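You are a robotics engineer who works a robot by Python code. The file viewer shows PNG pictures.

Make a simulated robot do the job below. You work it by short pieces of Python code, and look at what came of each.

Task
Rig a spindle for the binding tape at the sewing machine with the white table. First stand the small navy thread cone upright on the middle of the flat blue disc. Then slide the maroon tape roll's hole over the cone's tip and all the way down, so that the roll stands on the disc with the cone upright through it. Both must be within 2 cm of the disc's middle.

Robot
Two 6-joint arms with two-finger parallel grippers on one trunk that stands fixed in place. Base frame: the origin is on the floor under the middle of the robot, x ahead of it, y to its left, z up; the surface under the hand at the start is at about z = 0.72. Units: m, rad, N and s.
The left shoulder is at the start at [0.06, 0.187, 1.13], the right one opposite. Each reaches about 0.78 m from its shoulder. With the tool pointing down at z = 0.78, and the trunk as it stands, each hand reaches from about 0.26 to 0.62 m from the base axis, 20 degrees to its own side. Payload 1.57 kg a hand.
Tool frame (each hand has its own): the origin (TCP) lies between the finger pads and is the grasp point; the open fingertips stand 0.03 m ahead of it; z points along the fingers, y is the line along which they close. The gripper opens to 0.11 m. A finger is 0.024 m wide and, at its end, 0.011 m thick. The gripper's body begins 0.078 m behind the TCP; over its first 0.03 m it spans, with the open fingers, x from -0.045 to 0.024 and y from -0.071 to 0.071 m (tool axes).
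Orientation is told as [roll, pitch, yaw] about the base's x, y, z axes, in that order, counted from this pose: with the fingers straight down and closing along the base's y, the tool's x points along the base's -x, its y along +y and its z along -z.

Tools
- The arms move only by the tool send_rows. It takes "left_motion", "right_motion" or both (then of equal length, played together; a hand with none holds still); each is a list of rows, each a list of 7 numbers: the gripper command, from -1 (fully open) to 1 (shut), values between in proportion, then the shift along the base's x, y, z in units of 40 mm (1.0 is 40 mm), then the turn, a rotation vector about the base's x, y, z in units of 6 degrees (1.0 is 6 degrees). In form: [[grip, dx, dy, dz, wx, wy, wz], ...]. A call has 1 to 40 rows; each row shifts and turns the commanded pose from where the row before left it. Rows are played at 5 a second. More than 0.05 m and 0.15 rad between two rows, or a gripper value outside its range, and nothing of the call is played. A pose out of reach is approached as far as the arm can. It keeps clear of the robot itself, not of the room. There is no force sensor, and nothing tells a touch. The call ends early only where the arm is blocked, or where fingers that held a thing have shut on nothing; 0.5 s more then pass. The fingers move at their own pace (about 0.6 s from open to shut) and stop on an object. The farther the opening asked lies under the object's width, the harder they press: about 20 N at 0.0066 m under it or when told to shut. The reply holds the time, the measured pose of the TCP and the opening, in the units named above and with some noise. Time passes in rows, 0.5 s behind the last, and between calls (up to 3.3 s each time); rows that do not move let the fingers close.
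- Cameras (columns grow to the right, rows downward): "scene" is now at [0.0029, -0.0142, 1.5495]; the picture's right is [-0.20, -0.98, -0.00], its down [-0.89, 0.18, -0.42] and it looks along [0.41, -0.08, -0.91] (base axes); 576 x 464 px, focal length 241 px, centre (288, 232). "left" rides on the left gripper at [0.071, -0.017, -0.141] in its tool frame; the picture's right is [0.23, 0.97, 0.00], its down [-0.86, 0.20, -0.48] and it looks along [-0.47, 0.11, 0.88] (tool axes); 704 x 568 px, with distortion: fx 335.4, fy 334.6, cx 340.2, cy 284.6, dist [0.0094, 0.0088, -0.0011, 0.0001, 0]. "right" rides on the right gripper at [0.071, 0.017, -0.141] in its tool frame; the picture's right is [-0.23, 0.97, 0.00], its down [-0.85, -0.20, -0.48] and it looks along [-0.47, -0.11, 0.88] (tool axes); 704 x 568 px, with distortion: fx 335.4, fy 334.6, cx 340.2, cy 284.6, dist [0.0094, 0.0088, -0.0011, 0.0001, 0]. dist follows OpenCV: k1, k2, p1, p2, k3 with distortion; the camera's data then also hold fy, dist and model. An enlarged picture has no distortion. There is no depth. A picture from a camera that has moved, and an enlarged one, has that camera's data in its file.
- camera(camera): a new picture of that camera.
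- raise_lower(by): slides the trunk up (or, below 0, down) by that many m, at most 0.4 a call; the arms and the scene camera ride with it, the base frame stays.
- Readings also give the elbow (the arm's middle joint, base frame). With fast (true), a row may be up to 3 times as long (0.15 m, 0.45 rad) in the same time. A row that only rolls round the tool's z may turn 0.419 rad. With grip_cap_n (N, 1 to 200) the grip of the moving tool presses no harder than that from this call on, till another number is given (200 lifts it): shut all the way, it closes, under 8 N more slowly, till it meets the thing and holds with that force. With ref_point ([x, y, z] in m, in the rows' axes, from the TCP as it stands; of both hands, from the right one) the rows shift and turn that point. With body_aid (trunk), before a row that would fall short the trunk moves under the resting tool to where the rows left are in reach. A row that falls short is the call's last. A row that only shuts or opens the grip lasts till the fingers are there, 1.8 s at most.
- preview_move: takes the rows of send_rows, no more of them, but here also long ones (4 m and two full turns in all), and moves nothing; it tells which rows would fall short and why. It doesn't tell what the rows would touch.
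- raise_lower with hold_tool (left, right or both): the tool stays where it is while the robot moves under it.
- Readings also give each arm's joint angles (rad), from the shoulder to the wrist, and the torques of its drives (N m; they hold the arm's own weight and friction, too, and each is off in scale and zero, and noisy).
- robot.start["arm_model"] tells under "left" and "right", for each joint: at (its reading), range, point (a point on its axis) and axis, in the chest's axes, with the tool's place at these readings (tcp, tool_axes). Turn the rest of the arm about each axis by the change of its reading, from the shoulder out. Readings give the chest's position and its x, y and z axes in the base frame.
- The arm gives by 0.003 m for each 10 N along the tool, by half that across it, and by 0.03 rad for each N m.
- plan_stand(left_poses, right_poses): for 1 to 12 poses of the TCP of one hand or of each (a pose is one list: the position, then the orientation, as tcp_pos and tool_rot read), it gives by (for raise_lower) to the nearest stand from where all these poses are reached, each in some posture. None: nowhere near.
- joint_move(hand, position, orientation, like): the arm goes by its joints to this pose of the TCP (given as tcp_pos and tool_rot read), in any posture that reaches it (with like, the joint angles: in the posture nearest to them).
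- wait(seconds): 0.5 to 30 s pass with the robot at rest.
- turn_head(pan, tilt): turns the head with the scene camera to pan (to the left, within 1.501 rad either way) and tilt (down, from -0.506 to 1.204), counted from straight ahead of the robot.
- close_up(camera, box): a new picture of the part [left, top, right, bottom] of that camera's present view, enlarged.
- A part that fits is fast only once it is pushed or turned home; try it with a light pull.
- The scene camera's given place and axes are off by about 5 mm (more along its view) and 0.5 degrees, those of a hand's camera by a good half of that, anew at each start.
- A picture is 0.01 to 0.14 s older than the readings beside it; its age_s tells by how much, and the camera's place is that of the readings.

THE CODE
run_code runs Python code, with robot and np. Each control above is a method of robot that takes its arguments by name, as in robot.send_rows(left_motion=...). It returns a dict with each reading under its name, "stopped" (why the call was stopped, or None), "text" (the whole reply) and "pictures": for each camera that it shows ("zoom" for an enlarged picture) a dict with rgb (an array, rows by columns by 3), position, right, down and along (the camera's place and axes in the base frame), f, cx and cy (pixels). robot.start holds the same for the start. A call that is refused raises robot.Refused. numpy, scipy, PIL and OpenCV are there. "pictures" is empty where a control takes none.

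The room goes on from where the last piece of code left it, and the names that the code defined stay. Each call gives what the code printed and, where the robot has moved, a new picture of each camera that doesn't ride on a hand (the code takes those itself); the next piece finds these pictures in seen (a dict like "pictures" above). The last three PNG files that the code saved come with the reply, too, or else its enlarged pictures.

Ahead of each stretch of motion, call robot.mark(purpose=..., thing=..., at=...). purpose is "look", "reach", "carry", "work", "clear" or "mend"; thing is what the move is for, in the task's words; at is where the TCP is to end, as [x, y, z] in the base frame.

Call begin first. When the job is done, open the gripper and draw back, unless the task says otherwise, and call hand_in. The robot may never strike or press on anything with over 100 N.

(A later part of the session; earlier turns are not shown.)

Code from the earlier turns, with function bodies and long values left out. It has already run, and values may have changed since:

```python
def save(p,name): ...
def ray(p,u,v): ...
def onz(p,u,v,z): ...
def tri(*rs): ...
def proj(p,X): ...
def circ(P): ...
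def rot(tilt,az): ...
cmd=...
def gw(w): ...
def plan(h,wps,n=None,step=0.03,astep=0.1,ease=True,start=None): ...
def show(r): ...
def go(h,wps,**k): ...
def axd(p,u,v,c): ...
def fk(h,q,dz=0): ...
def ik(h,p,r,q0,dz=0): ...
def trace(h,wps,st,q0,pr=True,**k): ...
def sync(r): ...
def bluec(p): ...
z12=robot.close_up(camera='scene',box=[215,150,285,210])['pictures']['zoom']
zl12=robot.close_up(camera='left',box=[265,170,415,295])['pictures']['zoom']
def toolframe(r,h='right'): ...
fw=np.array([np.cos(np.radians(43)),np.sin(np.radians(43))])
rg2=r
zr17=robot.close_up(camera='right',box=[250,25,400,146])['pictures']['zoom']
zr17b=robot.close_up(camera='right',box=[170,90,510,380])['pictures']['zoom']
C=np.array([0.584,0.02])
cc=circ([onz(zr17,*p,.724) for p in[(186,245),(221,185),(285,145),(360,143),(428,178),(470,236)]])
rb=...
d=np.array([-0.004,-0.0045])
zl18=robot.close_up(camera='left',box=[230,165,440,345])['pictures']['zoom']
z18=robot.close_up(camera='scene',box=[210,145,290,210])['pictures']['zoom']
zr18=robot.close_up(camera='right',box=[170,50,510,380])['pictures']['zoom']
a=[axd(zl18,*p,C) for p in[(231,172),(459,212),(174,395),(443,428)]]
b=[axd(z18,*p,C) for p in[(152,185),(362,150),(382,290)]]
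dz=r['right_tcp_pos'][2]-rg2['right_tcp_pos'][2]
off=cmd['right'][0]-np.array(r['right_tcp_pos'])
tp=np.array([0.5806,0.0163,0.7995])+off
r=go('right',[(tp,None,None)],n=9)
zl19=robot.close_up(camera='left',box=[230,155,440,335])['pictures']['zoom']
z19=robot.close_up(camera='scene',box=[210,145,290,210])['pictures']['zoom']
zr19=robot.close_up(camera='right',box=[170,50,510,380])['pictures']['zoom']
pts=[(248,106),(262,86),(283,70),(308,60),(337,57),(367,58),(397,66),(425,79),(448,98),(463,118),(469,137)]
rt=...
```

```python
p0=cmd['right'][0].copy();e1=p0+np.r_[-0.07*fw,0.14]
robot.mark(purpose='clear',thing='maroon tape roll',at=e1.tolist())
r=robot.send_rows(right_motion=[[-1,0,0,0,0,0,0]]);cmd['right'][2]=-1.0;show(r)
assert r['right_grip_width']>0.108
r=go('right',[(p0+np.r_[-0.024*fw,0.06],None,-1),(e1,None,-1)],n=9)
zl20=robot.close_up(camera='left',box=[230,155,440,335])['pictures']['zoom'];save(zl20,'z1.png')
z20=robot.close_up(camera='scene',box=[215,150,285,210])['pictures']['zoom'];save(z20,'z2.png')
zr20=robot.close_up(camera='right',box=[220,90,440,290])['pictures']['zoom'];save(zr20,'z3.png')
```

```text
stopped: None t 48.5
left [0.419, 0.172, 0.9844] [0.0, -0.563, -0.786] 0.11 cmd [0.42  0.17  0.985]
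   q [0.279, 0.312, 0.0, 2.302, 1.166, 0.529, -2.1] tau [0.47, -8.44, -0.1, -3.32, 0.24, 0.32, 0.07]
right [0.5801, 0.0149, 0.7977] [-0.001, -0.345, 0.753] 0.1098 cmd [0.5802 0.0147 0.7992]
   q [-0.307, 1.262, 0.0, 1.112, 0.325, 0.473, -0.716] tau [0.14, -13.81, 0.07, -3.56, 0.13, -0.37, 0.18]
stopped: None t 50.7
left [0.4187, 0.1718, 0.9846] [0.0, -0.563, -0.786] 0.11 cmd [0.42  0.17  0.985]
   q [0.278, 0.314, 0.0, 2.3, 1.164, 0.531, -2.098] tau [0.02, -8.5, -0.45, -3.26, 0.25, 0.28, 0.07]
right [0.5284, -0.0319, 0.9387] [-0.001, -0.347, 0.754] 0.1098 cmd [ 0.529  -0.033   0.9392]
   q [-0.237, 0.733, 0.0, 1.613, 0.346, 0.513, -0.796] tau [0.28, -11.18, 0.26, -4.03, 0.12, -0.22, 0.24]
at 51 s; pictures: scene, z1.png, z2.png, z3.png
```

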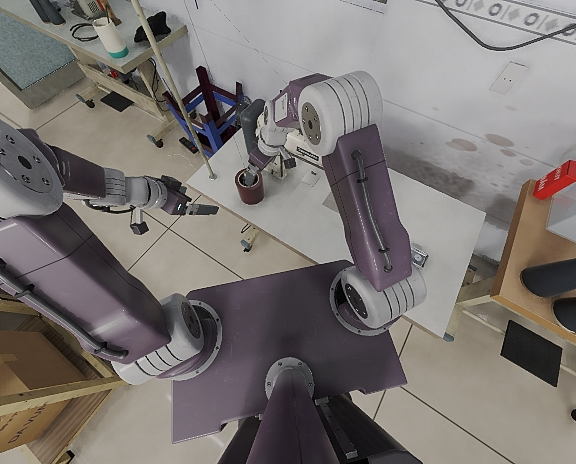

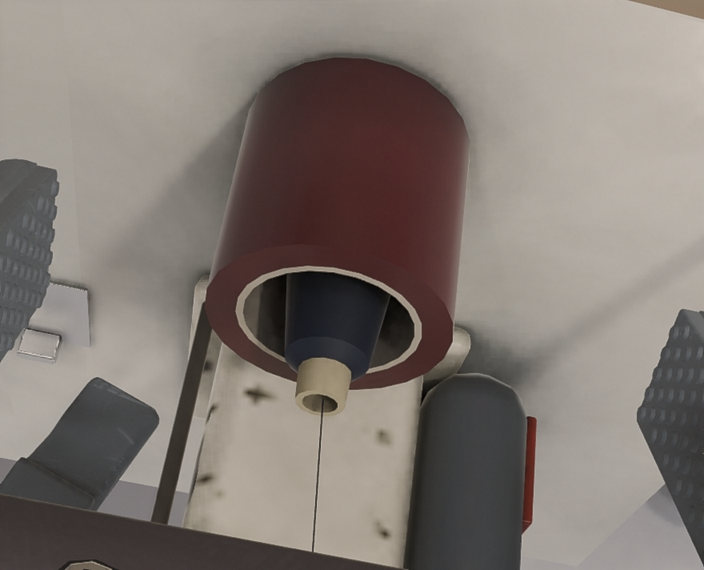

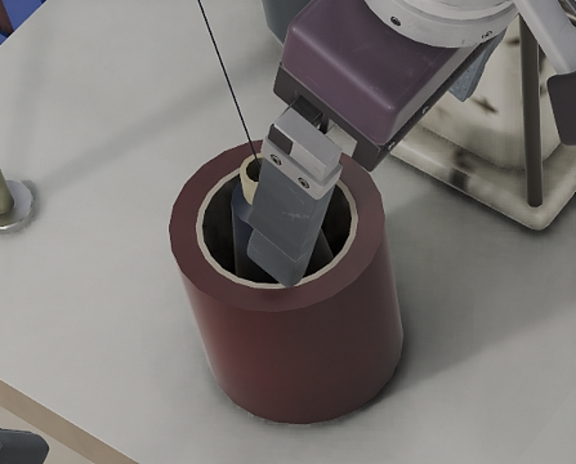

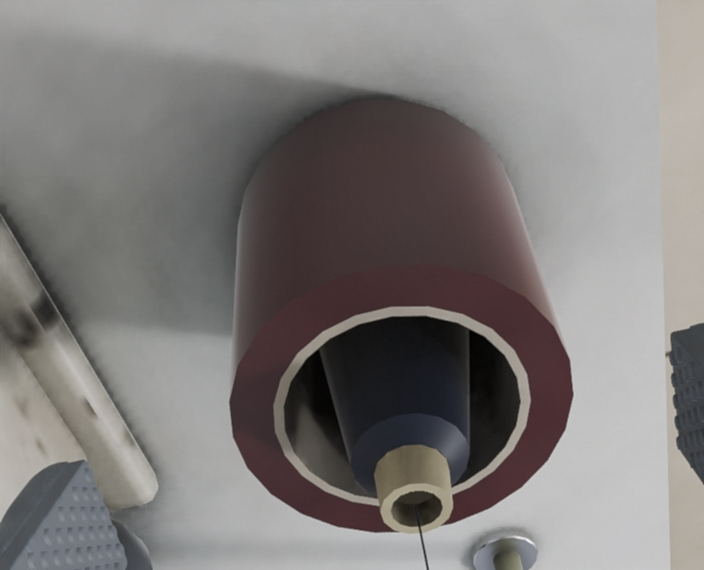

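```python
dS=circ([onz(z12,*p,.724) for p in[(222,346),(231,373),(253,394),(281,404),(314,402),(345,390),(368,365),(379,337),(372,309),(351,288),(226,320)]])
rS=circ([onz(z20,*p,.724) for p in[(213,372),(230,398),(262,418),(295,424),(330,420),(362,407),(388,383),(402,352)]])
tS=circ([onz(z20,*p,.826) for p in[(169,232),(175,200),(195,172),(225,151),(376,185),(385,217),(268,311),(200,290)]])
print('disc',dS,'roll bottom',rS,'roll top',tS)
print('tip before/after',onz(zl12,286,511,.861),onz(zl20,320,403,.861),tri(ray(zl20,320,403),ray(zr20,417,508)))
```

```text
disc (array([0.5785, 0.0197]), np.float64(0.0412), 0.0004) roll bottom (array([0.5761, 0.0175]), np.float64(0.0515), 0.0002) roll top (array([0.575, 0.018]), np.float64(0.0513), 0.0002)
tip before/after [0.5811 0.0234 0.861 ] [0.583  0.0207 0.861 ] (array([0.5851, 0.0195, 0.8602]), [0.0005774740370773204, 0.0005774740370772152])
at 51 s; pictures: none, as the robot has not moved
```

Request:
hand_in()

```text
Handed in.
```

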